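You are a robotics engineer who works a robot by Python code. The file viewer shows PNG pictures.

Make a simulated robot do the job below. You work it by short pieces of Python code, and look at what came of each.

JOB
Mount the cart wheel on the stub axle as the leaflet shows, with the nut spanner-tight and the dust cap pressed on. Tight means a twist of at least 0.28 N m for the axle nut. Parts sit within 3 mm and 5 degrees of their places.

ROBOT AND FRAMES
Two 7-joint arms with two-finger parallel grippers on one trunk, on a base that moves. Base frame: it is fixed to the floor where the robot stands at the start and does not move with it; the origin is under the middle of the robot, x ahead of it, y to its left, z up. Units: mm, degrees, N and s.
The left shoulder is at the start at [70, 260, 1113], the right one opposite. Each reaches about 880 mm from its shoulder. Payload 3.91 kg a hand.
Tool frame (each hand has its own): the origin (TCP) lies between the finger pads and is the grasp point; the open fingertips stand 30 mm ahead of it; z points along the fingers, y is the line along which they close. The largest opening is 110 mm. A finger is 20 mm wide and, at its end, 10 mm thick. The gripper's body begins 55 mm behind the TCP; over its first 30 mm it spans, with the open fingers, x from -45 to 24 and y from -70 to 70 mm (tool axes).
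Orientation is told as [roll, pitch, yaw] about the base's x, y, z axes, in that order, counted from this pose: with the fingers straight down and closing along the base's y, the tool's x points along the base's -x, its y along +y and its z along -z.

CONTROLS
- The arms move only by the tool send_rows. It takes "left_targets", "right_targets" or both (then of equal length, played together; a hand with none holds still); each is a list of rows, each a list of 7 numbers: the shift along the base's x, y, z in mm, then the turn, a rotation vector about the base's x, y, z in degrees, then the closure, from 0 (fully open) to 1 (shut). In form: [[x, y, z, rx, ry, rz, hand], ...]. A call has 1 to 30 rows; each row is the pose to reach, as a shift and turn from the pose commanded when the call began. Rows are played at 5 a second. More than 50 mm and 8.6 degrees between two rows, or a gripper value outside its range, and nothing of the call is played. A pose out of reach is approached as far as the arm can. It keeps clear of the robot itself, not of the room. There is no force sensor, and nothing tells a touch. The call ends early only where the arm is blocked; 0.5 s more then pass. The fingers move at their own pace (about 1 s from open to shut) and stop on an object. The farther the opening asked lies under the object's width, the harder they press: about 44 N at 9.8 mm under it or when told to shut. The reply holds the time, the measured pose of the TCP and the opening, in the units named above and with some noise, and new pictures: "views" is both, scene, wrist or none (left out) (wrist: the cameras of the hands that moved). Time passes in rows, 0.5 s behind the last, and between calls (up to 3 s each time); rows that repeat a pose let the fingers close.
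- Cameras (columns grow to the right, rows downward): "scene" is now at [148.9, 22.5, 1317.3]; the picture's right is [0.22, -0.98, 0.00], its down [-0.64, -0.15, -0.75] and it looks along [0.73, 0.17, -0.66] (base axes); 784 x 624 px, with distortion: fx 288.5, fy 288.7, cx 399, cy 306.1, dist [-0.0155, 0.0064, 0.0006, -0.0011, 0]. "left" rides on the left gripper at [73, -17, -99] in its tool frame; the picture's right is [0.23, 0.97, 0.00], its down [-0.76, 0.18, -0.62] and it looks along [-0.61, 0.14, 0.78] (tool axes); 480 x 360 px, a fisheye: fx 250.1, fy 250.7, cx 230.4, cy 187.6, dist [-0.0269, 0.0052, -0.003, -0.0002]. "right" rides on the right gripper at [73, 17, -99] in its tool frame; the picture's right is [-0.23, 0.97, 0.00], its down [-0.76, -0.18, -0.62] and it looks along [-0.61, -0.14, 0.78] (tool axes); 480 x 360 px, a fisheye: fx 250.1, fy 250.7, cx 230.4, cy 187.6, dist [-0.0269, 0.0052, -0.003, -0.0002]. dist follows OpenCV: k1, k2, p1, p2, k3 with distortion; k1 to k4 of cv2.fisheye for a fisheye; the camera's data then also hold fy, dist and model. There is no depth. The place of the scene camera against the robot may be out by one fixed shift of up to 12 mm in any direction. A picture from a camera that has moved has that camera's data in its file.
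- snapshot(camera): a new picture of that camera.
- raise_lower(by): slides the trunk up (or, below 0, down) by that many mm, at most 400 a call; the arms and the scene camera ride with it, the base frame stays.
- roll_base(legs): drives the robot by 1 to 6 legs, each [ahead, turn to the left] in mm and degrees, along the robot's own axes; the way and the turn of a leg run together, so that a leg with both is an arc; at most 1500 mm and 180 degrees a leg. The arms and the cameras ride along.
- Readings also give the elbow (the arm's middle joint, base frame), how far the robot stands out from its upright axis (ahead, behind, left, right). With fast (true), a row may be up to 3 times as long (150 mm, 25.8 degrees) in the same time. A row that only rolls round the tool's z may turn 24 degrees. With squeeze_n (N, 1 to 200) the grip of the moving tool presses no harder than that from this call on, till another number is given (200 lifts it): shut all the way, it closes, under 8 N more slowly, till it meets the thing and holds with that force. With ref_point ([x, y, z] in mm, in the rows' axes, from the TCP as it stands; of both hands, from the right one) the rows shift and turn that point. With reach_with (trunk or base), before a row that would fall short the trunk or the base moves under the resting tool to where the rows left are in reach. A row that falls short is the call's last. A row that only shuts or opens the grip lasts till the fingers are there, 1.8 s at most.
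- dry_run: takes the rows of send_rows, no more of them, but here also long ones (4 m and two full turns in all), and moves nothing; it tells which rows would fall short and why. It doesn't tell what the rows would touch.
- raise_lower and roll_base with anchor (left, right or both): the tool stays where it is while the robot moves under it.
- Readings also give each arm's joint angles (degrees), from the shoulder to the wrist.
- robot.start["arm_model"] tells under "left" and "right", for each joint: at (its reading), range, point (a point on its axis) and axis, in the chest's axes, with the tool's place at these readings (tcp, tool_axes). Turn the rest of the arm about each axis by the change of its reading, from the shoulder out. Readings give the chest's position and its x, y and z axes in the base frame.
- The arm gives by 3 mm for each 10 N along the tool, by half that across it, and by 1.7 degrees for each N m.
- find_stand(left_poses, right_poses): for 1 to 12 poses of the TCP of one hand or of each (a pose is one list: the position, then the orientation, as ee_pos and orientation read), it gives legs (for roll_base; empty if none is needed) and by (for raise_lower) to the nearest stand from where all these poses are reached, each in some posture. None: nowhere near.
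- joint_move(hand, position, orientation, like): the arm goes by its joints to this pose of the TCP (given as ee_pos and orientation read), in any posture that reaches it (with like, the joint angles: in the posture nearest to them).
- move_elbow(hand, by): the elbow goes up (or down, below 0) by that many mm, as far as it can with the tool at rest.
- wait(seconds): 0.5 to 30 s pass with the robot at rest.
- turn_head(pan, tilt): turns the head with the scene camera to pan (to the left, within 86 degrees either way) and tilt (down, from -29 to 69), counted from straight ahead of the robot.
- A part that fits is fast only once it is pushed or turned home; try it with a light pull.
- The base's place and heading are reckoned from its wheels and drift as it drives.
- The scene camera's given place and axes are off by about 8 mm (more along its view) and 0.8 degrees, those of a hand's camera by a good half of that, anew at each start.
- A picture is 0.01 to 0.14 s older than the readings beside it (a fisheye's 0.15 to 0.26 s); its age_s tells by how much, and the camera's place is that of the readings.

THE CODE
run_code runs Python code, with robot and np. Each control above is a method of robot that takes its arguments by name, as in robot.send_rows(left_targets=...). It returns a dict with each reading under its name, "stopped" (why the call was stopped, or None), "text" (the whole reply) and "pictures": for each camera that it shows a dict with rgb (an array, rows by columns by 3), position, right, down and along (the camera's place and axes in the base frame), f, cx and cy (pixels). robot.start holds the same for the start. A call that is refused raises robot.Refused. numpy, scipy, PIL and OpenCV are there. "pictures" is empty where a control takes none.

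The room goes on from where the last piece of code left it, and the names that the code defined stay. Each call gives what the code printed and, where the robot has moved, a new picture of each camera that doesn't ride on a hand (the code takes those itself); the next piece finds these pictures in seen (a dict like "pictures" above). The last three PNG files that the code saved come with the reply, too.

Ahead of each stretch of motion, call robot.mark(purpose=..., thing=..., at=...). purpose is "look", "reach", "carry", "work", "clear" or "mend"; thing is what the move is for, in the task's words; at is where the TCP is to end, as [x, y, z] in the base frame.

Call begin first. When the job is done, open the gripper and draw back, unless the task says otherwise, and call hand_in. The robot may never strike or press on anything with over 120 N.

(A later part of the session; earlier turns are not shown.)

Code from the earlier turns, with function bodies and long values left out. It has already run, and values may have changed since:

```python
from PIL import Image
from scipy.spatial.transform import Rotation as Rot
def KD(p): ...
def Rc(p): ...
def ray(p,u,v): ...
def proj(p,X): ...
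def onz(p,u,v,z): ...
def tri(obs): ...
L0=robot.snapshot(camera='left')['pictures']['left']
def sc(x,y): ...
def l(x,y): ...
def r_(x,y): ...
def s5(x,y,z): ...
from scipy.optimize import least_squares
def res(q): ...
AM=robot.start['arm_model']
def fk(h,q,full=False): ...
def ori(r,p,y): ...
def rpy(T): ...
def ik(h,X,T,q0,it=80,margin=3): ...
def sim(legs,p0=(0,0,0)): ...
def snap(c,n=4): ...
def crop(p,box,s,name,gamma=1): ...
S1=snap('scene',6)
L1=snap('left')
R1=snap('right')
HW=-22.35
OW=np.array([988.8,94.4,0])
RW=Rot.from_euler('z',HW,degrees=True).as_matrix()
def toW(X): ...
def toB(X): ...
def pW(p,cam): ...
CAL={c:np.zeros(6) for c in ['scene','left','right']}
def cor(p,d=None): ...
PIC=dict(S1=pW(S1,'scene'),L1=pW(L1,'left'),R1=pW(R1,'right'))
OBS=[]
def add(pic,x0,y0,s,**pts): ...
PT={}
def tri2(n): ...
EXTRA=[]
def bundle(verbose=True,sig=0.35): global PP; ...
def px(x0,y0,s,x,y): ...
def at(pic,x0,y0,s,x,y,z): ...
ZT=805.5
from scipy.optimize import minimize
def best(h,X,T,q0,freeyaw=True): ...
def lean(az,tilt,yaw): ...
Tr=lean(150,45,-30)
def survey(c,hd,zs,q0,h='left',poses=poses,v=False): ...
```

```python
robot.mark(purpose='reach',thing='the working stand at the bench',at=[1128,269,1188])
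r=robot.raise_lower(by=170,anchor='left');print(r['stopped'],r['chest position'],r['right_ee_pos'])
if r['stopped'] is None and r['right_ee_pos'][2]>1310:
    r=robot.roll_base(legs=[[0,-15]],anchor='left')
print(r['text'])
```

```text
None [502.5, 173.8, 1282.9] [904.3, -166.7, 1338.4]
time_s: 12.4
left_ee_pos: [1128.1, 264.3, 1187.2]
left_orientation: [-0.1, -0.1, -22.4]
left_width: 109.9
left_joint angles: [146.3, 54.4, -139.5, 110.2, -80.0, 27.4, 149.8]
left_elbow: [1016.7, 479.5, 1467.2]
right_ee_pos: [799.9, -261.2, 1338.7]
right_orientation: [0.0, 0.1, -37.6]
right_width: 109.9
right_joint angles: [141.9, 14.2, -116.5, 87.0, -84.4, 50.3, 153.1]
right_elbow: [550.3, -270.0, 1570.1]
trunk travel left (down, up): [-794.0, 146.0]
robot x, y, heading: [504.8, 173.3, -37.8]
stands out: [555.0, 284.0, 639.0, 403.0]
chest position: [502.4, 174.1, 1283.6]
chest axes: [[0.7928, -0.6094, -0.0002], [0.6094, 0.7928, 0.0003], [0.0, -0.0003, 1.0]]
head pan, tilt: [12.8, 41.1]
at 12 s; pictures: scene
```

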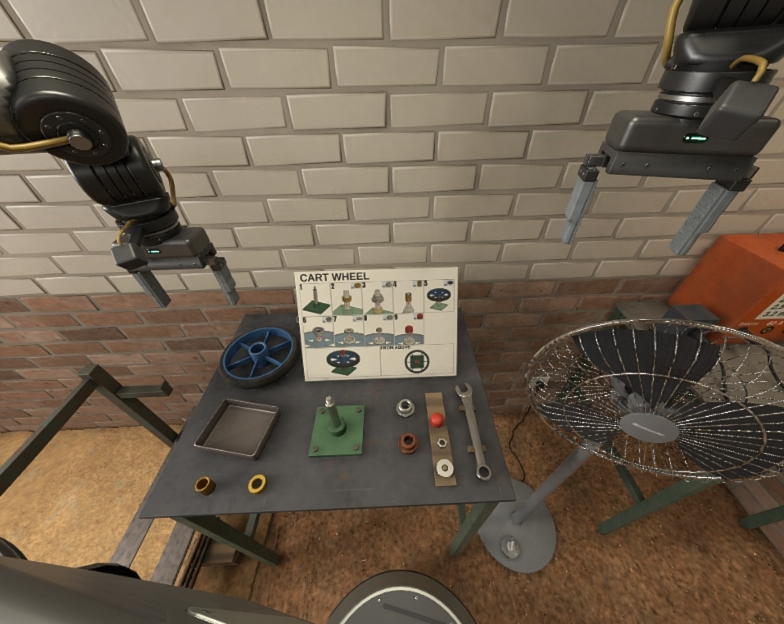

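```python
ST=r
def meas(r=None,h='left'):
    r=r or ST
    return toW(r[h+'_ee_pos']),RW.T@ori(*r[h+'_orientation'])
def shot(name,cam='left',n=5):
    PIC[name]=pW(snap(cam,n),cam);return PIC[name]
for nm,c in [('S2','scene'),('L2','left'),('R2','right')]: shot(nm,c,6)
def show(pic,box,s,name,pts=None,curves=None,gamma=.85):
    from PIL import ImageDraw
    p=PIC[pic];a=(255*(p['rgb']/255.)**gamma).astype(np.uint8)
    im=Image.fromarray(a).crop(box).resize((int((box[2]-box[0])*s),int((box[3]-box[1])*s)),Image.BICUBIC);d=ImageDraw.Draw(im);c=cor(p)
    f=lambda X:(proj(c,X)+.5-box[:2])*s
    for n,X in (pts or {}).items():
        x,y=f(X)[0];d.line([x-5,y,x+5,y],fill=(0,255,255));d.line([x,y-5,x,y+5],fill=(0,255,255));d.text((x+6,y+4),n,fill=(255,255,0))
    for C in curves or []:
        for x,y in f(C): d.ellipse([x-1,y-1,x+1,y+1],fill=(255,0,255))
    im.save(name)
show('S2',(180,320,520,520),4.5,'a.png',PT);show('L2',(0,0,320,240),4.5,'b.png',PT);show('R2',(200,0,480,210),5,'c.png',PT)
print(meas())
```

```text
(array([  64.2,  210.1, 1187.2]), array([[-1.,  0.,  0.],
       [ 0.,  1., -0.],
       [-0., -0., -1.]]))
at 12 s; pictures: a.png, b.png, c.png
```

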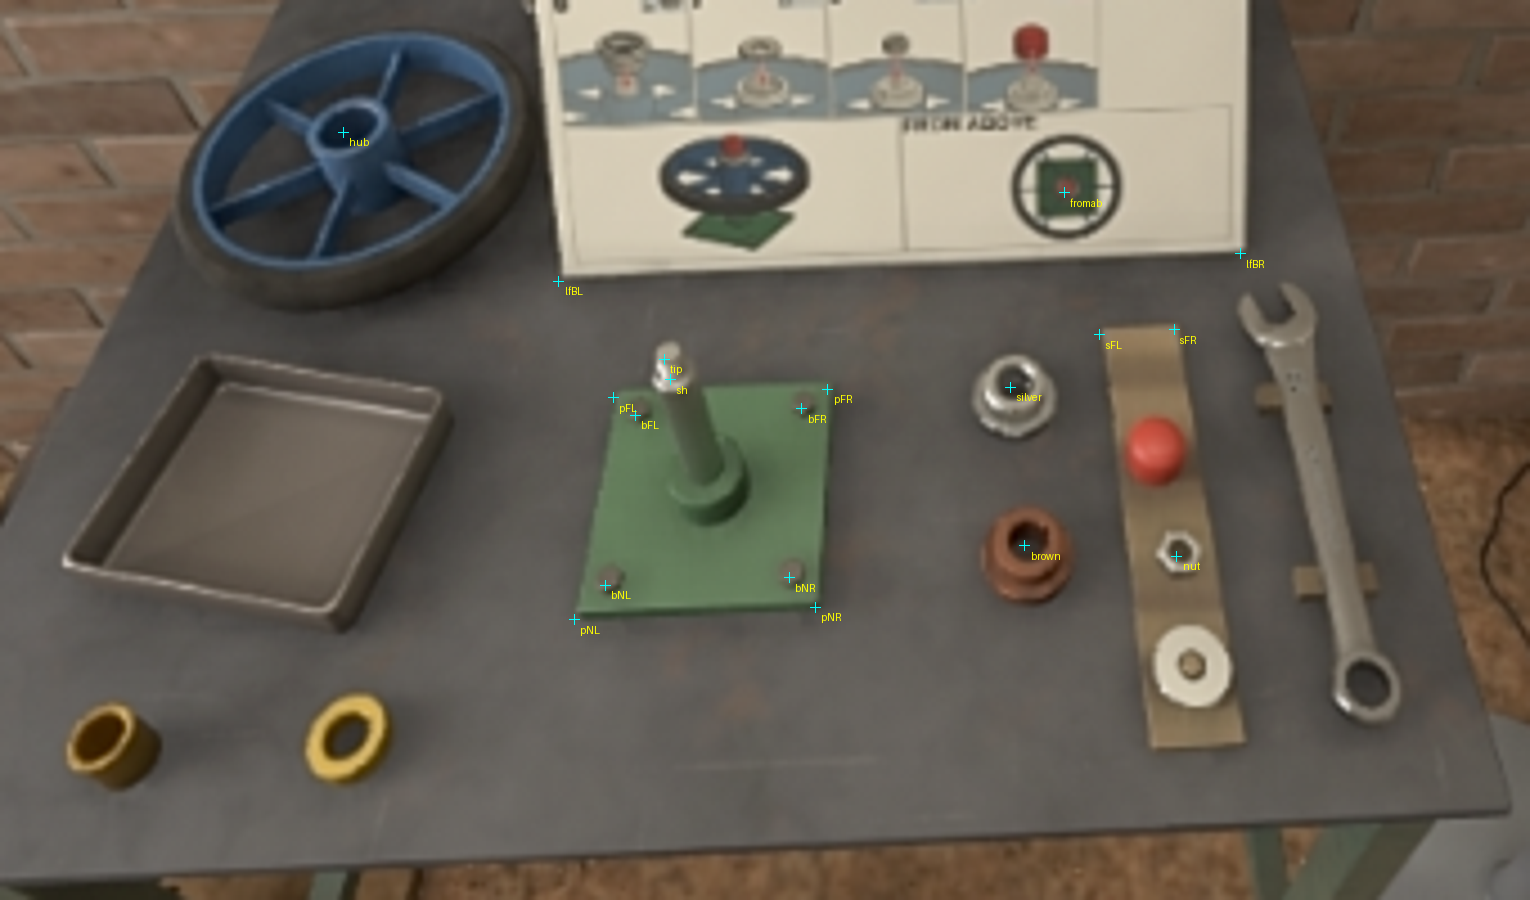

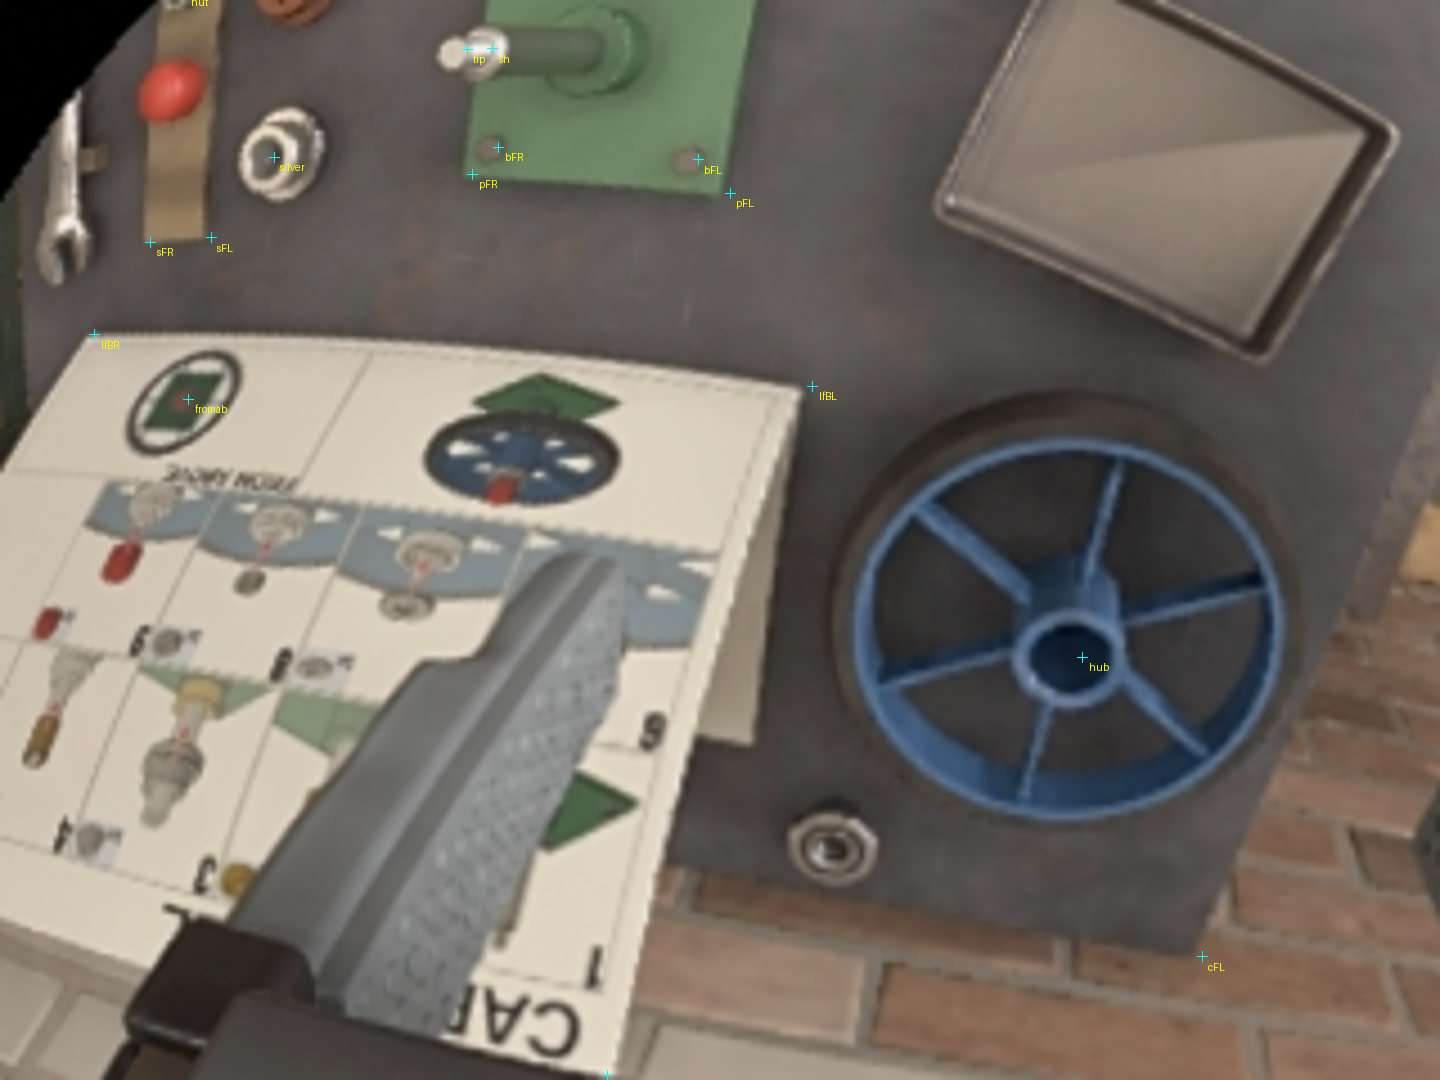

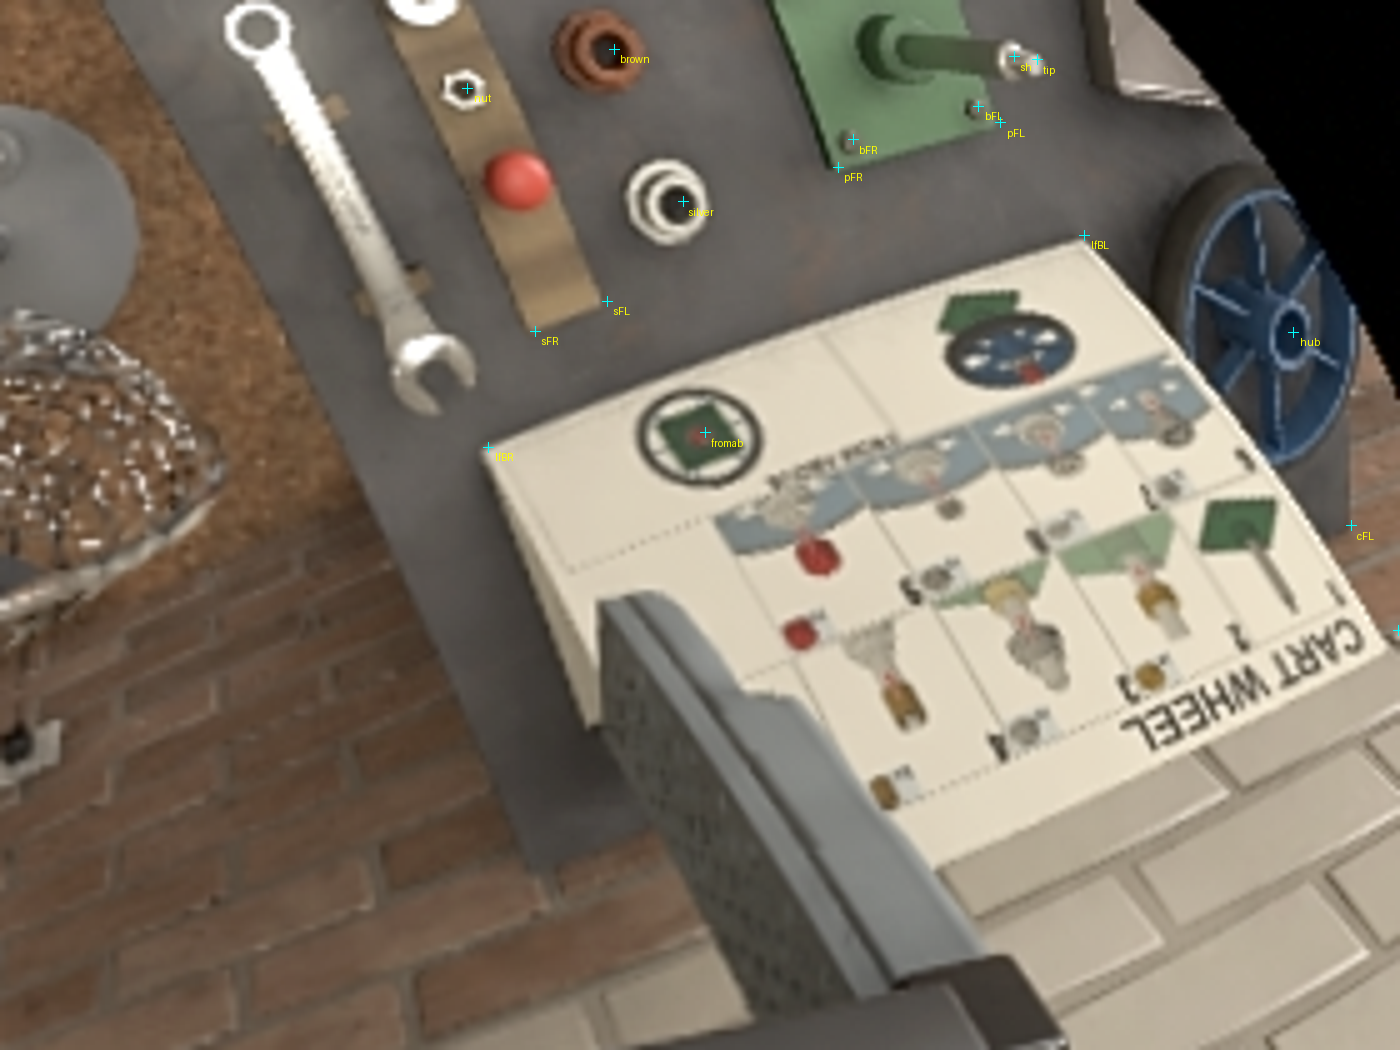

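```python
add('S2',180,320,4.5,bFL=(639,408),bFR=(804,402),bNL=(611,577),bNR=(792,572),pFR=(831,382),pNL=(579,611),pNR=(818,601),tip=(668,351),hub=(349,125),silver=(1014,381),brown=(1027,540),nut=(1178,551),sFL=(1102,329),sFR=(1178,324),lfBL=(563,275),lfBR=(1244,250),fromab=(1067,186),yellow=(347,735),brass=(101,739),washer=(1191,665),ring=(1366,684))
add('S1',170,240,6,yellow=(741,1040),brass=(421,947));add('S1',340,320,6,washer=(1058,803),ring=(1383,921))
add('L2',0,0,4.5,bFL=(687,162),bFR=(488,150),pFL=(720,195),pFR=(463,177),tip=(452,54),silver=(265,160),sFL=(205,239),sFR=(144,244),lfBL=(801,388),lfBR=(88,336),fromab=(181,401),hub=(1069,659),cFL=(1194,956))
add('R2',200,0,5,bFL=(974,110),bFR=(849,143),pFR=(833,170),tip=(1032,64),silver=(677,205),brown=(609,52),nut=(463,90),sFL=(601,304),sFR=(530,334),lfBL=(1080,239),lfBR=(482,450),fromab=(699,436),hub=(1290,335),ring=(258,30))
OLD={'S1','L1','R1'};BOFF=np.zeros(3);PP={}
def shiftpic(p,b):
    q=dict(p);Rz=Rot.from_euler('z',b[2],degrees=True).as_matrix();q['position']=Rz@p['position']+[b[0],b[1],0]
    for k in ['right','down','along']:q[k]=Rz@p[k]
    return q
RAW={k:PIC[k] for k in OLD}
def bundle(verbose=True,sig=0.35,pp_s=(.4,.4,.4,.06,.06,.06)):
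    global PP,BOFF
    names=sorted({o[1] for o in OBS if sum(1 for k in OBS if k[1]==o[1])>1});pics=[p for p in PIC if any(o[0]==p for o in OBS)]
    x0=np.r_[np.concatenate([CAL[c] for c in CAL]),BOFF,np.zeros(6*len(pics)),np.concatenate([PT[n] if n in PT else tri2(n)[0] for n in names])]
    k0=21+6*len(pics);idx={p:np.array([(names.index(n),u,v) for pp,n,u,v in OBS if pp==p and n in names]) for p in pics}
    def f(x,rep=False):
        cal=dict(zip(CAL,x[:18].reshape(3,6)));b=x[18:21];pp=x[21:k0].reshape(-1,6);X=x[k0:].reshape(-1,3);out=[b/[5,5,.5]]
        for c in cal: out.append(cal[c]/([6,6,9,.6,.6,.6] if c=='scene' else [3,3,4,.35,.35,.35]))
        out.append((pp/pp_s).ravel())
        for i,p in enumerate(pics):
            a=idx[p]
            if not len(a):continue
            P=shiftpic(RAW[p],b) if p in OLD else PIC[p]
            e=proj(cor(P,cal[P['cam']]+pp[i]),X[a[:,0].astype(int)])-a[:,1:]
            out.append(e.ravel()/sig)
            if rep: print(p,'rms %.2f'%np.sqrt((e**2).mean()),[(names[int(k)],np.round(v,1).tolist()) for k,v in zip(a[:,0],e) if np.abs(v).max()>.8],np.round(pp[i],2).tolist())
        D=dict(zip(names,X))
        for g in EXTRA: out.append(np.atleast_1d(g(cal,D)))
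        return np.concatenate(out)
    s=least_squares(f,x0,loss='soft_l1',f_scale=2,max_nfev=30);x=s.x
    sd=np.sqrt(np.diag(np.linalg.inv(s.jac.T@s.jac)))
    for c,d in zip(CAL,x[:18].reshape(3,6)):CAL[c]=d
    for n,X in zip(names,x[k0:].reshape(-1,3)):PT[n]=X
    BOFF=x[18:21];PP=dict(zip(pics,x[21:k0].reshape(-1,6)))
    for k in OLD:PIC[k]=shiftpic(RAW[k],BOFF)
    if verbose:
        f(x,True);print('base',BOFF)
        for i,c in enumerate(CAL):print(c,np.round(CAL[c],2).tolist(),'+-',np.round(sd[6*i:6*i+6],2).tolist())
        for i,n in enumerate(names):
            if verbose is True or n in verbose:print(n,PT[n],'+-',sd[k0+3*i:k0+3*i+3])
bundle()
from scipy.ndimage import gaussian_filter1d
CMD=dict(X=meas()[0],T=meas()[1],g=0.0)
def G(w): return float(np.clip(1-w/110,0,1))
def plan(wps,v=42,w=8,acc=14,rnd=25,start=None):
    """wps: (X,T,g); smooth path, at most v mm and w deg a row"""
    s0=start or CMD;P=[(np.array(s0['X'],float),s0['T'],s0['g'])]
    for X,T,g in wps:P.append((np.array(X,float),P[-1][1] if T is None else T,P[-1][2] if g is None else g))
    D=[];rv=np.zeros(3)
    for a,b in zip(P[:-1],P[1:]):
        d=Rot.from_matrix(b[1]@a[1].T).as_rotvec();L=max(np.linalg.norm(b[0]-a[0]),np.degrees(np.linalg.norm(d))*v/w,1e-3);n=max(int(L*2),2)
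        t=np.arange(n)/n;Q=(Rot.from_rotvec(t[:,None]*d)*Rot.from_matrix(a[1])).as_matrix().reshape(n,9)
        D.append(np.c_[a[0]+t[:,None]*(b[0]-a[0]),Q,a[2]+t*(b[2]-a[2])])
    D.append(np.r_[P[-1][0],P[-1][1].ravel(),P[-1][2]][None]);D=np.vstack(D)
    if rnd and len(P)>2:
        k=min(int(rnd*4),len(D)-1);E=np.vstack([2*D[0]-D[k:0:-1],D,2*D[-1]-D[-2:-k-2:-1]]);D=gaussian_filter1d(E,rnd,axis=0,truncate=4,mode='nearest')[k:k+len(D)]
    Rs=Rot.from_matrix(D[:,3:12].reshape(-1,3,3))
    ds=np.maximum(np.linalg.norm(np.diff(D[:,:3],axis=0),axis=1),np.degrees((Rs[1:]*Rs[:-1].inv()).magnitude())*v/w)+1e-9
    s=np.r_[0,np.cumsum(ds)];L=s[-1];n=1
    while True:
        st=np.minimum(np.minimum(np.arange(1,n+1),np.arange(n,0,-1))*acc,v).astype(float)
        if st.sum()>=L:break
        n+=1
    sk=np.cumsum(st)*L/st.sum();ii=np.interp(sk,s,np.arange(len(s)));out=[]
    for i in ii:
        j=min(int(i),len(D)-2);f=i-j;d=D[j]*(1-f)+D[j+1]*f
        out.append((d[:3],Rot.from_matrix(d[3:12].reshape(3,3)).as_matrix(),float(np.clip(d[12],0,1))))
    out[-1]=P[-1];return out
def rows(poses,c=None):
    c=c or CMD
    return [[*map(float,RW@(X-c['X'])),*map(float,np.degrees(RW@Rot.from_matrix(T@c['T'].T).as_rotvec())),float(g)] for X,T,g in poses]
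def dry(poses):
    r=robot.dry_run(left_targets=rows(poses));print(r['text']);return r
def status():
    X,T=meas();print('t',ST['time_s'],'stop',ST['stopped'],'X',X,'rpy',rpy(T),'| err',np.round(X-CMD['X'],2).tolist(),np.round(np.degrees(Rot.from_matrix(T@CMD['T'].T).as_rotvec()),2).tolist(),'w',ST['left_width'],'q',ST['left_joint angles'],'el',toW(ST['left_elbow']),'chest',toW(ST['chest position']))
def go(poses,quiet=False,**kw):
    global ST
    for i in range(0,len(poses),30):
        ch=poses[i:i+30];ST=robot.send_rows(left_targets=rows(ch),views='none',**kw)
        CMD.update(X=np.array(ch[-1][0],float),T=ch[-1][1],g=ch[-1][2])
        if ST['stopped']:
            print(ST['text']);status();raise RuntimeError('stopped')
    if not quiet:status()
def mark(p,t,X): robot.mark(purpose=p,thing=t,at=[round(float(a),1) for a in toB(X)])
Y=lambda y:ori(0,0,y)
p=plan([([*PT['yellow'][:2],905],Y(-90),G(62))]);print(len(p))
dry(p+[(np.r_[PT['yellow'][:2],838],Y(-90),.5),(np.r_[PT['yellow'][:2],960],Y(-90),.5),(np.r_[-5,15,1000],Y(-90),.5),(np.r_[-5,15,895],Y(-90),.5),(np.r_[-5,15,1000],Y(-90),.5),(np.r_[42,-146,950],Y(-90),.5),(np.r_[42,-146,845],Y(-90),.5)])
```

```text
S1 rms 0.20 [] [-0.17, -0.16, -0.03, 0.05, -0.04, 0.03]
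L1 rms 0.25 [('sh', [-1.1, 0.2])] [-0.17, -0.01, -0.05, 0.03, -0.01, -0.02]
R1 rms 0.20 [] [-0.04, -0.05, 0.03, -0.0, -0.01, -0.02]
S2 rms 0.13 [] [0.15, 0.17, 0.04, -0.06, 0.03, -0.02]
L2 rms 0.11 [] [0.13, -0.0, 0.1, -0.02, 0.02, 0.02]
R2 rms 0.10 [] [0.05, 0.1, -0.07, -0.01, 0.02, 0.02]
base [ 1.5 -3.8 -0.2]
scene [-4.08, 3.7, 4.38, -0.3, -0.35, 0.46] +- [2.5, 2.75, 3.19, 0.19, 0.21, 0.18]
left [-2.07, -0.66, 5.89, 0.08, 0.2, 0.18] +- [2.43, 2.38, 3.46, 0.19, 0.21, 0.19]
right [0.6, 2.88, -5.15, -0.53, 0.29, -0.06] +- [2.32, 2.44, 3.49, 0.17, 0.22, 0.18]
bFL [ 44.2  59.2 815.8] +- [2.9 2.5 4.1]
bFR [ 43.6 -32.5 815.8] +- [2.9 2.4 4.1]
bNL [-46.8  59.5 815.8] +- [2.8 2.5 4.1]
bNR [-47.8 -31.8 815.8] +- [2.7 2.3 4.1]
brass [-119.   264.3  844.5] +- [4.1 5.6 8. ]
brown [ -41.7 -150.3  824.8] +- [2.9 2.3 4.2]
cFL [426.2 387.5 803.7] +- [5.3 4.5 5.6]
fromab [ 158.5 -187.4  848.5] +- [3.2 2.5 4.1]
hub [217.6 258.4 863.1] +- [3.6 3.2 4.4]
lfBL [139.4 121.9 807.4] +- [3.2 2.7 4.3]
lfBR [ 135.5 -295.2  809.6] +- [3.3 2.6 4.4]
lfTL [ 274.9  116.8 1073.6] +- [4.  3.1 3.7]
nut [ -47.3 -226.9  816.5] +- [2.9 2.4 4.2]
pFL [ 57.7  74.3 812.1] +- [3.  2.6 4.1]
pFR [ 56.7 -46.  812.1] +- [3.  2.4 4.1]
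pNL [-61.1  73.  812.1] +- [2.8 2.5 4.1]
pNR [-61.1 -45.2 812.1] +- [2.8 2.3 4.1]
ring [-115.3 -304.   822.3] +- [3.  2.4 4.4]
sFL [  85.8 -202.8  807.5] +- [3.1 2.5 4.2]
sFR [  85.7 -246.7  809.5] +- [3.2 2.5 4.3]
sh [ -1.7  13.8 928.8] +- [2.8 2.3 3.7]
silver [  44.3 -148.5  826.9] +- [3.  2.4 4.1]
tip [ -1.7  13.7 947. ] +- [2.8 2.3 3.6]
washer [-104.3 -223.2  825.8] +- [3.7 2.7 6.9]
yellow [-113.7  167.5  818.2] +- [4.3 4.8 9.3]
14
left hand would fall short: row 16 (row 16: joint 3, 4 at its end (1 is at the shoulder); short by 28.0 mm and 0.0 degrees; another posture of the arm reaches the last pose; with reach_with the robot looks for a place from which the rows are in reach)
at 12 s; pictures: scene
```

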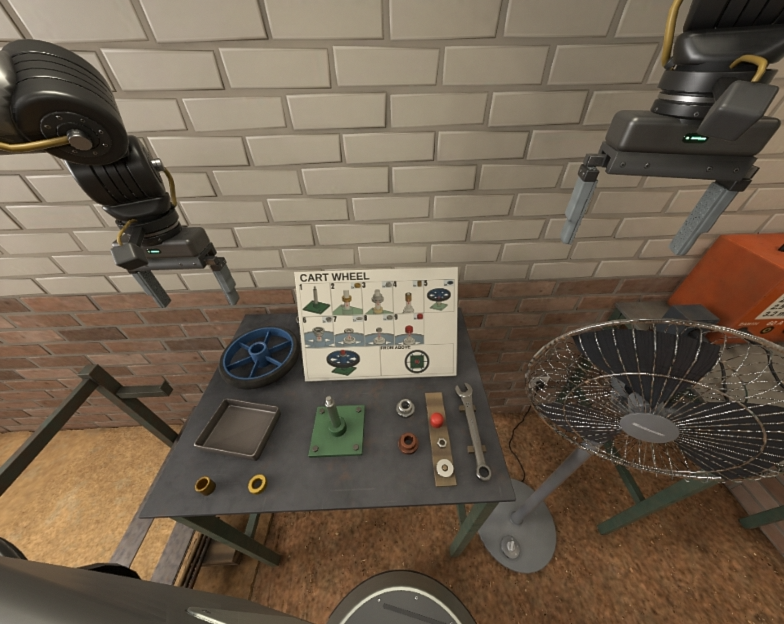

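```python
def W_(x,y,z,yaw,g=.5): return (np.array([x,y,z],float),Y(yaw),g)
seq=[W_(-114,168,895,-90),W_(-114,168,838,-90),W_(-100,155,890,-90),W_(-30,80,995,-90),W_(-2,14,995,-90),W_(-2,14,895,-90),W_(-2,14,995,-90),W_(44,-148,950,-90),W_(44,-148,845,-90),W_(44,-120,995,-90),W_(-2,14,995,-90),W_(-60,150,960,-90),W_(-116,270,900,-90),W_(-116,270,845,-90),W_(-60,180,960,-90),W_(-2,14,1010,-90),W_(217,258,950,-150),W_(217,258,876,-150),W_(60,200,1030,-160),W_(-2,14,1030,-180)]
r=dry(seq)
seq=[W_(-2,14,1030,-100),W_(-2,14,1000,-180),W_(-104,-223,930,-180),W_(-104,-223,845,-180),W_(-2,14,990,-180),W_(-47,-227,840,-180),W_(-20,-300,930,-180),W_(-20,-300,845,-180),W_(-100,14,990,-180),W_(-2,14,965,-100),W_(-2,14,965,-20),W_(-2,14,965,-180),W_(-2,14,965,-320)]
r=dry(seq)
```

```text
every row is in reach
left hand would fall short: row 13 (row 13: joint 5, 7 at its end (1 is at the shoulder); short by 1.0 mm and 56.0 degrees; another posture of the arm reaches the last pose; with reach_with the robot looks for a place from which the rows are in reach)
at 12 s; pictures: scene
```

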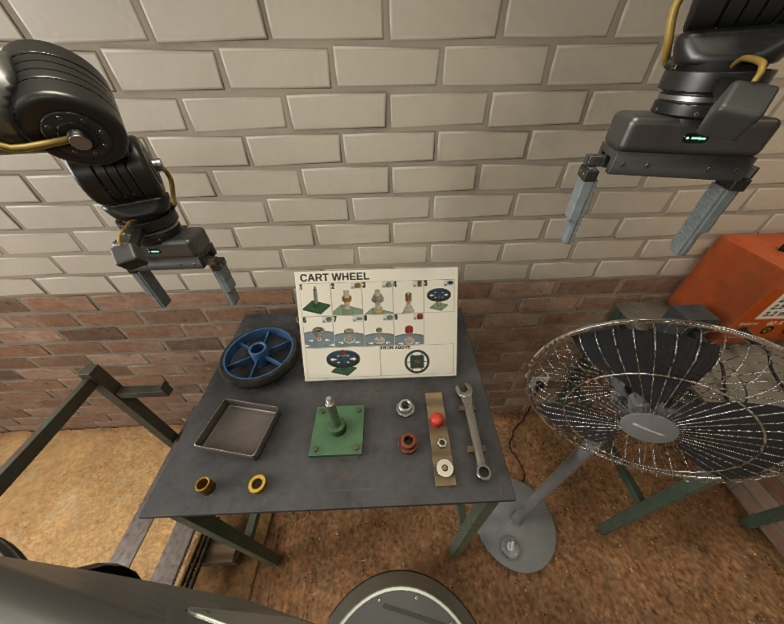

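```python
mark('reach','yellow spacer (step 2)',[-114,168,838])
go(plan([([-114,168,890],Y(-90),G(60))]))
shot('L3');shot('S3','scene')
show('L3',(0,0,480,360),3.2,'a.png',PT)
```

```text
t 15.7 stop None X [-112.6  168.6  890.6] rpy [ -0.1   0.1 -89.8] | err [1.45, 0.56, 0.6] [0.1, 0.1, 0.15] w 60.1 q [85.1, 62.0, -123.8, 138.6, -64.6, -29.2, 86.0] el [ -67.   380.9 1253.7] chest [-480.1 -110.9 1286.2]
at 16 s; pictures: scene, a.png
```

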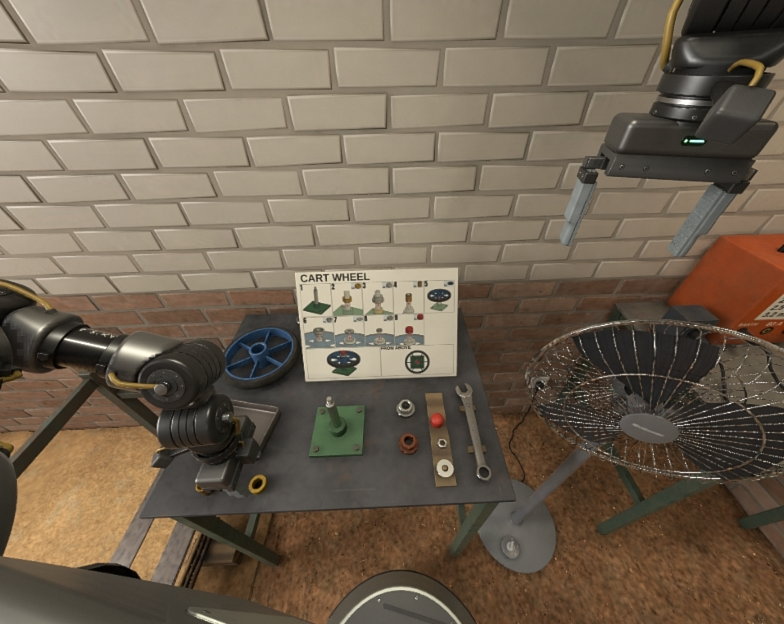

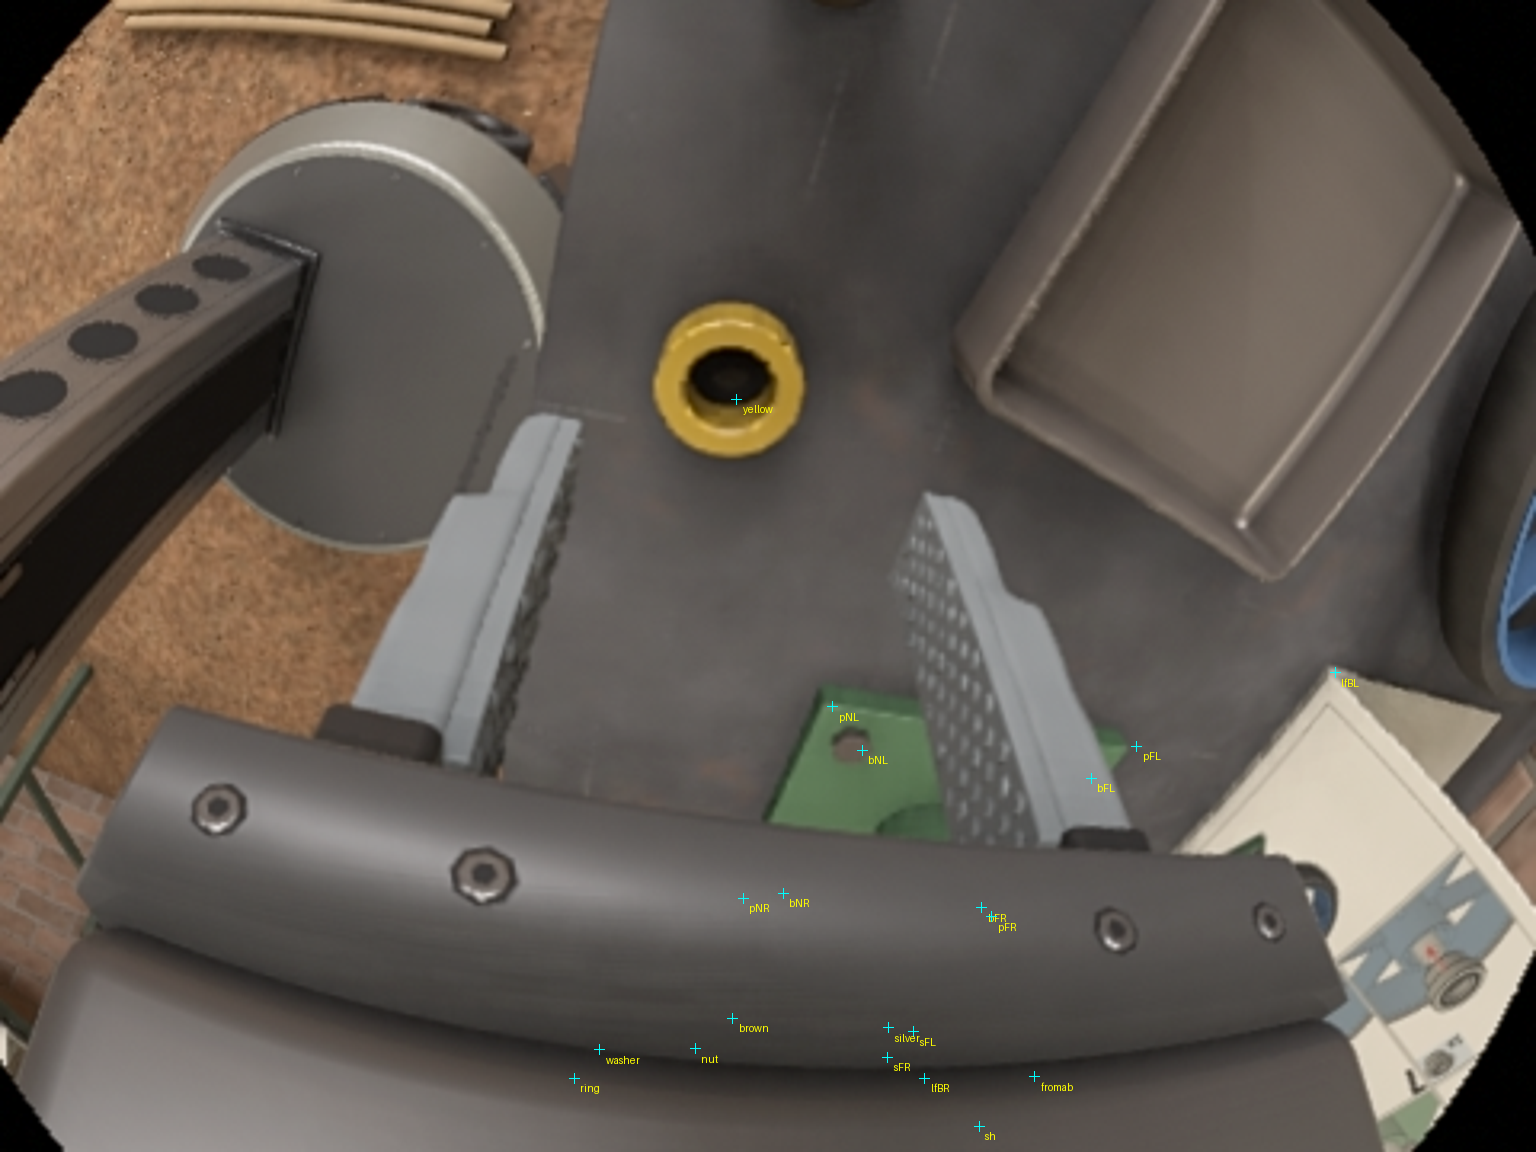

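```python
np.set_printoptions(precision=3)
X,T=meas();p=PIC['L3'];print(T.T@(p['position']-X),'\n',T.T@Rc(p))
s=robot.start;T_=ori(*s['left_orientation']);print(T_.T@(L0['position']-s['left_ee_pos']),'\n',T_.T@Rc(L0))
ps=[robot.snapshot(camera='left')['pictures']['left'] for _ in range(4)]
for q in ps:print(q['position'],q['along'])
np.set_printoptions(precision=1)
def toolcam(p,d=None):
    q=dict(p);q['position']=MP.copy();q['right'],q['down'],q['along']=MR.T;return cor(q,d)
a=np.array([-73,17,99+0.]);MR=T.T@Rc(p);MP=T.T@(p['position']-X)
def fing(w): return {f'{sx}{sy}':np.array([10*(1 if sx=="+" else -1),w/2*(1 if sy=="+" else -1),30]) for sx in '+-' for sy in '+-'}
PIC['t3']=toolcam(PIC['L3'],np.zeros(6));PIC['t2']=toolcam(PIC['L2'],np.zeros(6));PIC['t0']=toolcam(pW(L0,'left'),np.zeros(6))
show('t3',(140,80,340,220),8,'a.png',fing(60));show('t2',(90,100,370,220),5.5,'b.png',fing(110),gamma=.7);show('t0',(90,100,370,220),5.5,'c.png',fing(110),gamma=.7)
```

```text
[ 73.911 -16.656 -98.942] 
 [[ 0.227 -0.763 -0.605]
 [ 0.974  0.178  0.141]
 [-0.    -0.621  0.784]]
[  72.1    -17.076 -100.77 ] 
 [[ 0.227 -0.761 -0.608]
 [ 0.974  0.176  0.143]
 [-0.002 -0.624  0.781]]
[961.4 367.6 989.7] [-0.099 -0.612 -0.785]
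[961.4 367.6 989.7] [-0.099 -0.612 -0.785]
[961.4 367.6 989.7] [-0.099 -0.612 -0.785]
[961.4 367.6 989.7] [-0.099 -0.612 -0.785]
at 16 s; pictures: a.png, b.png, c.png
```

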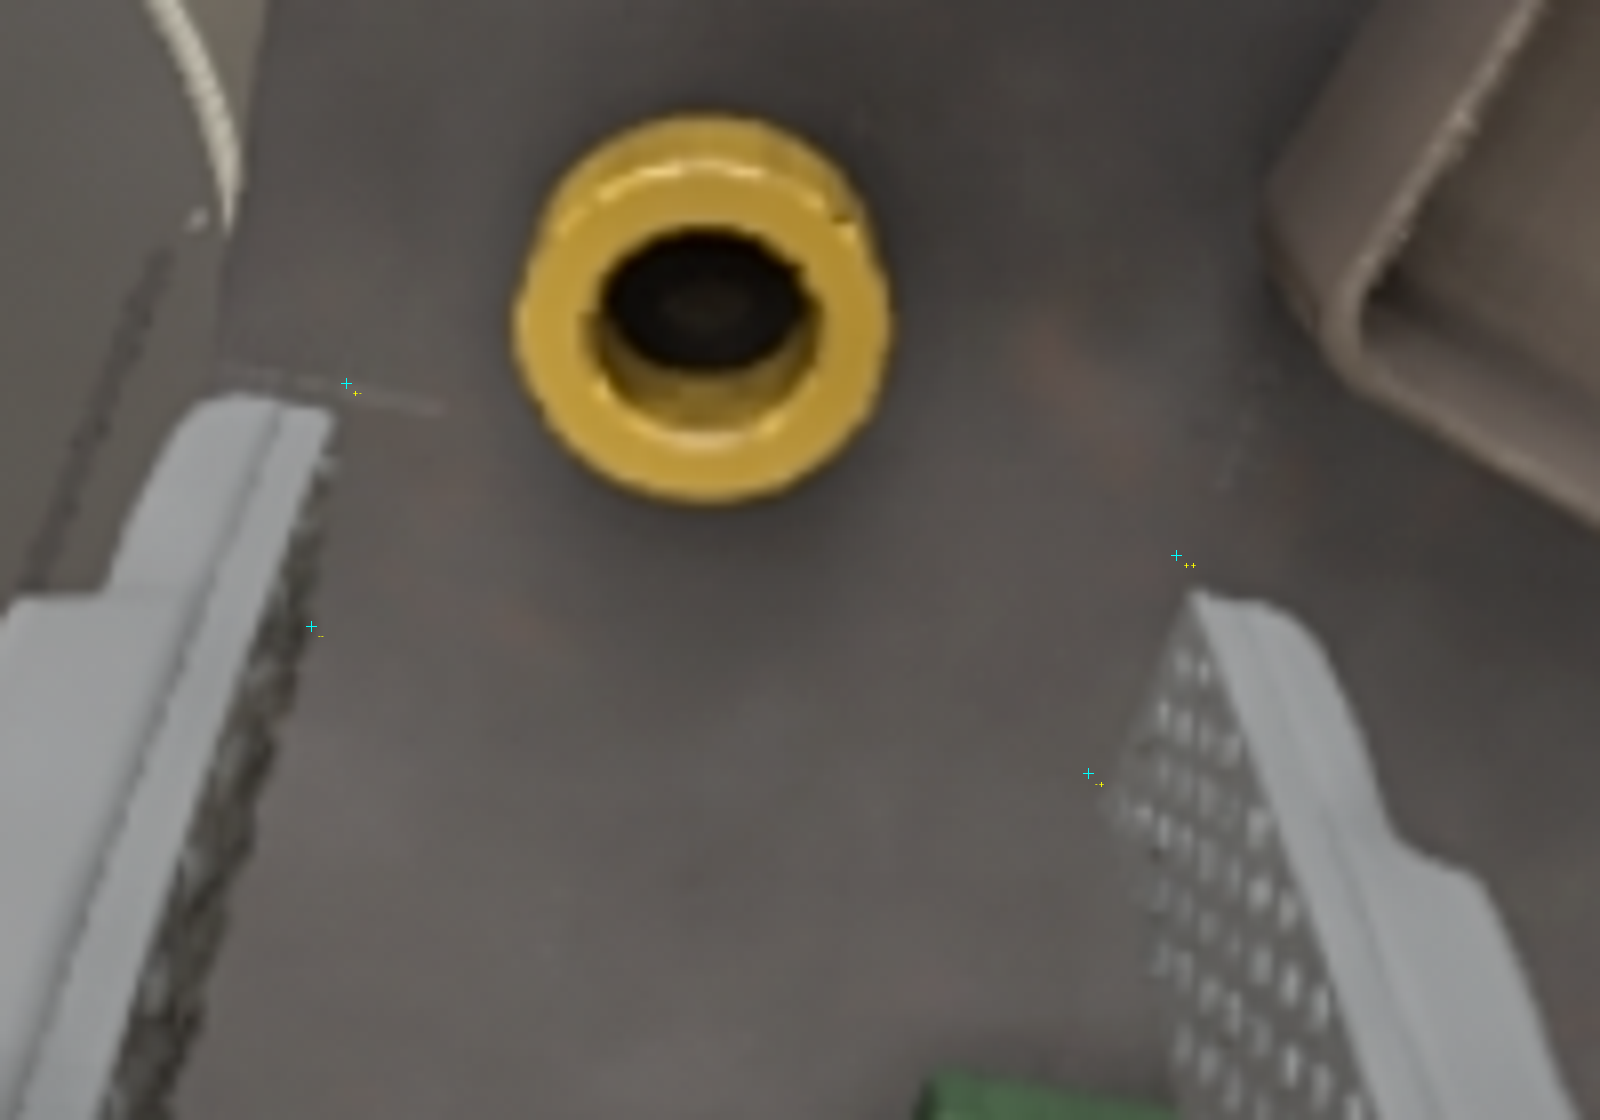

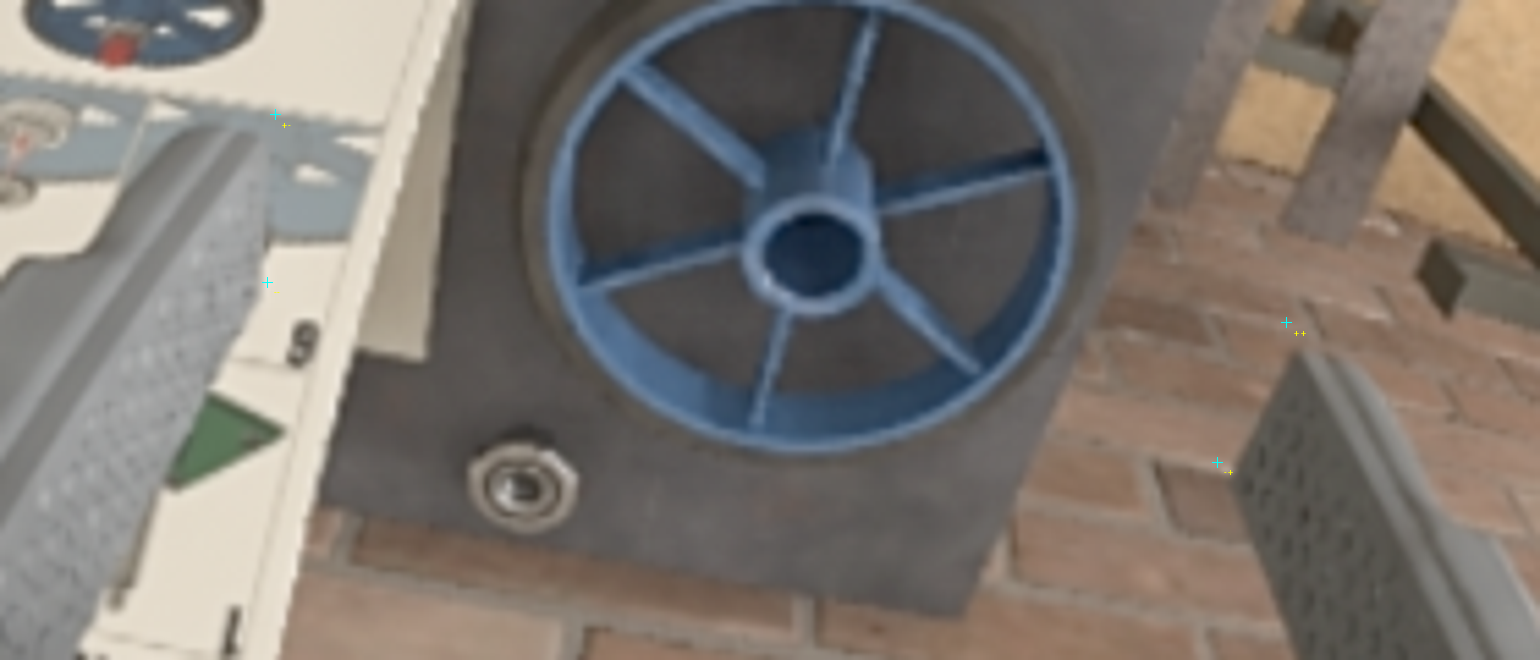

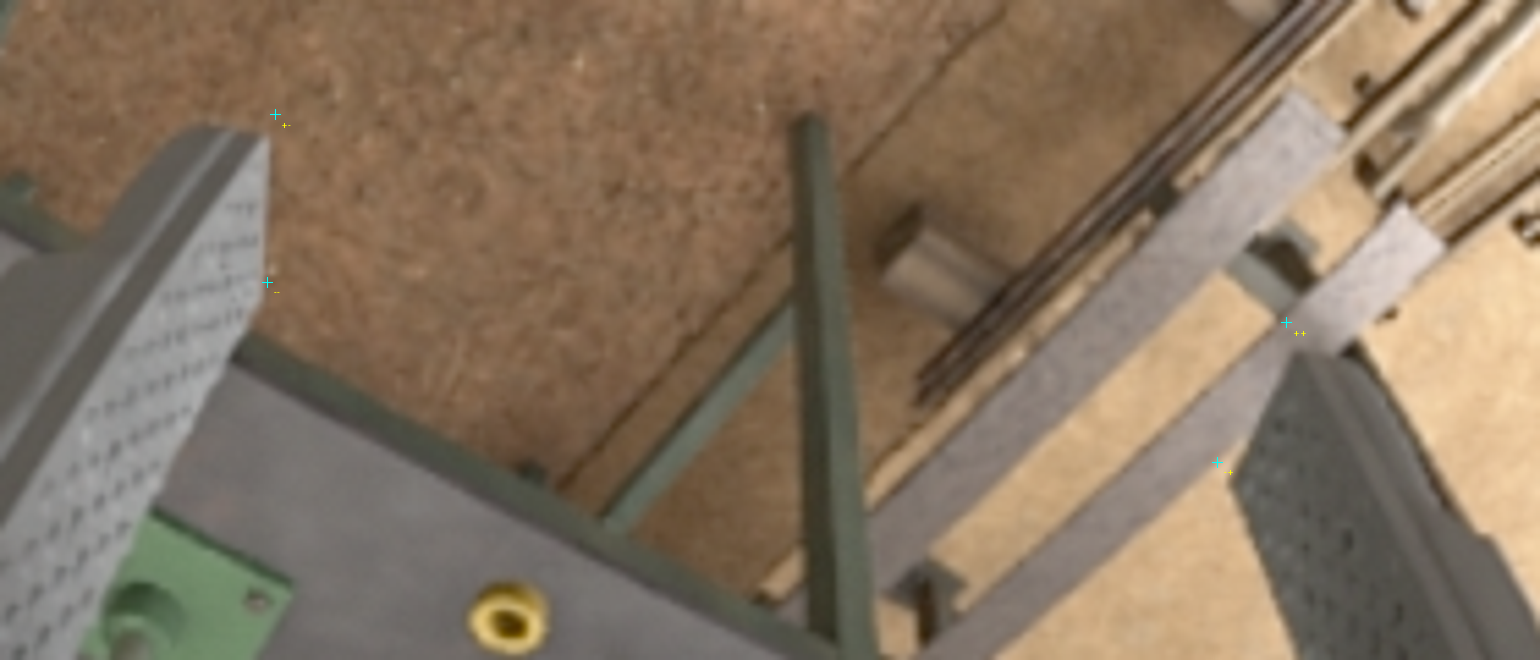

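```python
az=np.arctan2(-0.227,0.974);tl=np.arcsin(0.6225)
MP=np.array([73.05,-17.02,-99.2]);e1=np.array([np.cos(az),np.sin(az),0])
al=-e1*np.sin(tl)+np.array([0,0,np.cos(tl)]);rt=np.array([-np.sin(az),np.cos(az),0]);MR=np.array([rt,np.cross(al,rt),al]).T;print(np.round(MR,3).tolist())
FO=[((10,-55,30),px(90,100,5.5,270,135)),((-10,-55,30),px(90,100,5.5,263,296)),((10,55,30),px(90,100,5.5,1299,351)),((-10,55,30),px(90,100,5.5,1230,482)),((10,-30,30),px(140,80,8,335,412)),((10,30,30),px(140,80,8,1194,591)),((-10,30,30),px(140,80,8,1108,812))]
def fres(cal,D): return ((proj(toolcam(PIC['L3'],cal['left']),[a for a,b in FO])-np.array([b for a,b in FO]))/.6).ravel()
s=least_squares(lambda d:np.r_[fres({'left':d},0),d/[3,3,4,.35,.35,.35]],np.zeros(6));print(np.round(s.x,2).tolist(),s.fun*.6)
for k in ['t0','t2','t3']:PIC.pop(k)
EXTRA.append(fres)
add('L3',0,0,3.2,bNL=(850,748),pNL=(820,700),pFL=(1128,742),lfBL=(1332,666),prop=(1501,715));add('L3',140,80,8,yellow=(704,331));add('L1',140,80,8,prop=(216,692));add('L2',0,0,4.5,prop=(753,744))
bundle(['tip','yellow','pNL','bNL','brass','silver','hub','prop','lfBL'])
def toolpose(pic):
    p=PIC[pic];T=Rc(p)@MR.T;return p['position']-T@MP,T
print(toolpose('L3')[0],rpy(toolpose('L3')[1]),toolpose('L2')[0])
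```

```text
[[0.227, -0.762, -0.606], [0.974, 0.178, 0.141], [0.0, -0.622, 0.783]]
[-0.89, -4.51, 8.33, 0.01, -0.18, -0.11] [-0.2 -0.5 -0.1  0.9  0.4 -0.8 -0.2  0.9  1.1 -0.1 -0.2 -0.2 -0.9 -0.3
 -0.2 -0.9  1.2  0.  -0.3 -0.2]
S1 rms 0.21 [] [-0.21, -0.09, 0.03, 0.04, -0.05, 0.03]
L1 rms 0.26 [('sh', [-1.2, 0.1])] [-0.21, -0.01, -0.03, 0.03, -0.02, -0.02]
R1 rms 0.20 [] [-0.04, -0.13, 0.09, 0.0, -0.02, -0.03]
S2 rms 0.15 [] [0.2, 0.12, -0.02, -0.05, 0.04, -0.02]
L2 rms 0.15 [] [0.48, -0.11, -0.05, -0.01, 0.05, 0.05]
R2 rms 0.12 [] [0.02, 0.13, -0.11, -0.01, 0.02, 0.02]
L3 rms 0.33 [('lfBL', [-0.9, 0.3])] [0.23, 0.2, 0.12, -0.02, 0.01, 0.0]
base [ 0.9 -3.  -0.2]
scene [-2.43, 8.27, 5.04, -0.37, -0.45, 0.45] +- [1.91, 2.09, 1.48, 0.17, 0.17, 0.13]
left [-2.28, -4.23, 8.49, 0.15, 0.32, 0.18] +- [0.43, 0.34, 0.46, 0.12, 0.15, 0.11]
right [-1.5, -0.15, -2.28, -0.49, 0.3, -0.13] +- [1.92, 1.67, 1.67, 0.16, 0.18, 0.13]
bNL [-49.6  59.  809.4] +- [0.7 1.  1.1]
brass [-122.   265.1  838.4] +- [2.9 5.  7.2]
hub [216.3 259.9 856.2] +- [1.3 1.  1.9]
lfBL [138.3 123.  799.9] +- [1.  0.9 1.3]
pNL [-64.   73.4 805. ] +- [0.7 1.  1.1]
prop [329.1 121.  800.9] +- [2.2 1.4 2. ]
silver [  42.6 -149.2  820. ] +- [1.2 1.3 1.3]
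tip [ -3.9  13.5 941.1] +- [0.7 0.9 1.1]
yellow [-115.4  169.1  809.3] +- [0.5 0.8 1.6]
[-112.2  169.6  890.2] [ -0.1   0.2 -89.9] [  65.1  210.8 1187.5]
at 16 s; pictures: none, as the robot has not moved
```

```python
from scipy.ndimage import map_coordinates,gaussian_filter
def circ(C,R,a0=0,a1=360,n=None,cam=None):
    n=n or max(int((a1-a0)/8),4);a=np.radians(np.linspace(a0,a1,n,endpoint=(a1-a0)<360))
    if cam is not None:d=cam['position']-np.array(C);a=a+np.arctan2(d[1],d[0])
    return np.array(C,float)+R*np.c_[np.cos(a),np.sin(a),0*a]
def camof(pic): return cor(PIC[pic])
def edgefit(pics,model,x0,sd,rng=(4,2.5,1.5),thr=4,pr=True):
    x0=np.array(x0,float);x=x0.copy();sd=np.array(sd,float);cams=[camof(p) for p in pics]
    ims=[gaussian_filter(np.sqrt(c['rgb']/255.)*255,(.5,.5,0)) for c in cams]
    for R in rng:
        M=[]
        for ci,(c,im) in enumerate(zip(cams,ims)):
            for k,C in enumerate(model(x,c,pics[ci])):
                u=proj(c,C);t=np.gradient(u,axis=0);t/=np.linalg.norm(t,axis=1)[:,None];nn=np.c_[-t[:,1],t[:,0]];s=np.arange(-R-.5,R+.51,.125)
                Q=u[:,None]+s[None,:,None]*nn[:,None]
                v=np.stack([map_coordinates(im[...,j],[Q[...,1],Q[...,0]],order=3,mode='nearest') for j in range(3)],-1)
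                g=np.linalg.norm(v[:,8:]-v[:,:-8],axis=2)/1.73;ss=s[4:-4];j=(g*np.exp(-.5*(ss/(1.3*R))**2)).argmax(1)
                for _ in range(6):
                    jj=np.clip(j,1,len(ss)-2);I=np.arange(len(j));j=jj+np.argmax(np.c_[g[I,jj-1],g[I,jj],g[I,jj+1]],1)-1
                ok=(g[np.arange(len(j)),j]>thr)&(j>0)&(j<len(ss)-1)
                M.append((ci,k,u+ss[j][:,None]*nn,nn,ok))
        def f(x):
            cs=[model(x,c,p) for c,p in zip(cams,pics)]
            return np.concatenate([(x-x0)/sd]+[(((proj(cams[ci],cs[ci][k])-e)*nn).sum(1)/.4)[ok] for ci,k,e,nn,ok in M])
        s=least_squares(f,x,loss='cauchy',f_scale=1.5);x=s.x
    if pr:print('fit',np.round(x,2).tolist(),'+-',np.round(np.sqrt(np.diag(np.linalg.inv(s.jac.T@s.jac))),2).tolist(),'n',len(s.fun)-len(x),'med',round(float(np.median(np.abs(s.fun[len(x):]))*.4),2))
    return x
def m_y(x,c,p):
    cx,cy,zt,h,R,r=x
    return [circ((cx,cy,zt),R,95,265,cam=c),circ((cx,cy,zt-h+.5),R,-55,55,cam=c),circ((cx,cy,zt),r,-50,50,cam=c),circ((cx,cy,zt-h),r,135,225,cam=c)]
xy=edgefit(['L3'],m_y,[-115.4,169.1,810,12,17,10.5],[3,3,.05,2,2,2])
show('L3',(190,80,270,160),12,'a.png',curves=m_y(xy,camof('L3'),0))
```

```text
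fit [-115.5, 169.09, 810.0, 15.33, 17.01, 10.69] +- [0.1, 0.21, 0.05, 1.09, 0.13, 0.23] n 57 med 0.13
at 16 s; pictures: a.png
```

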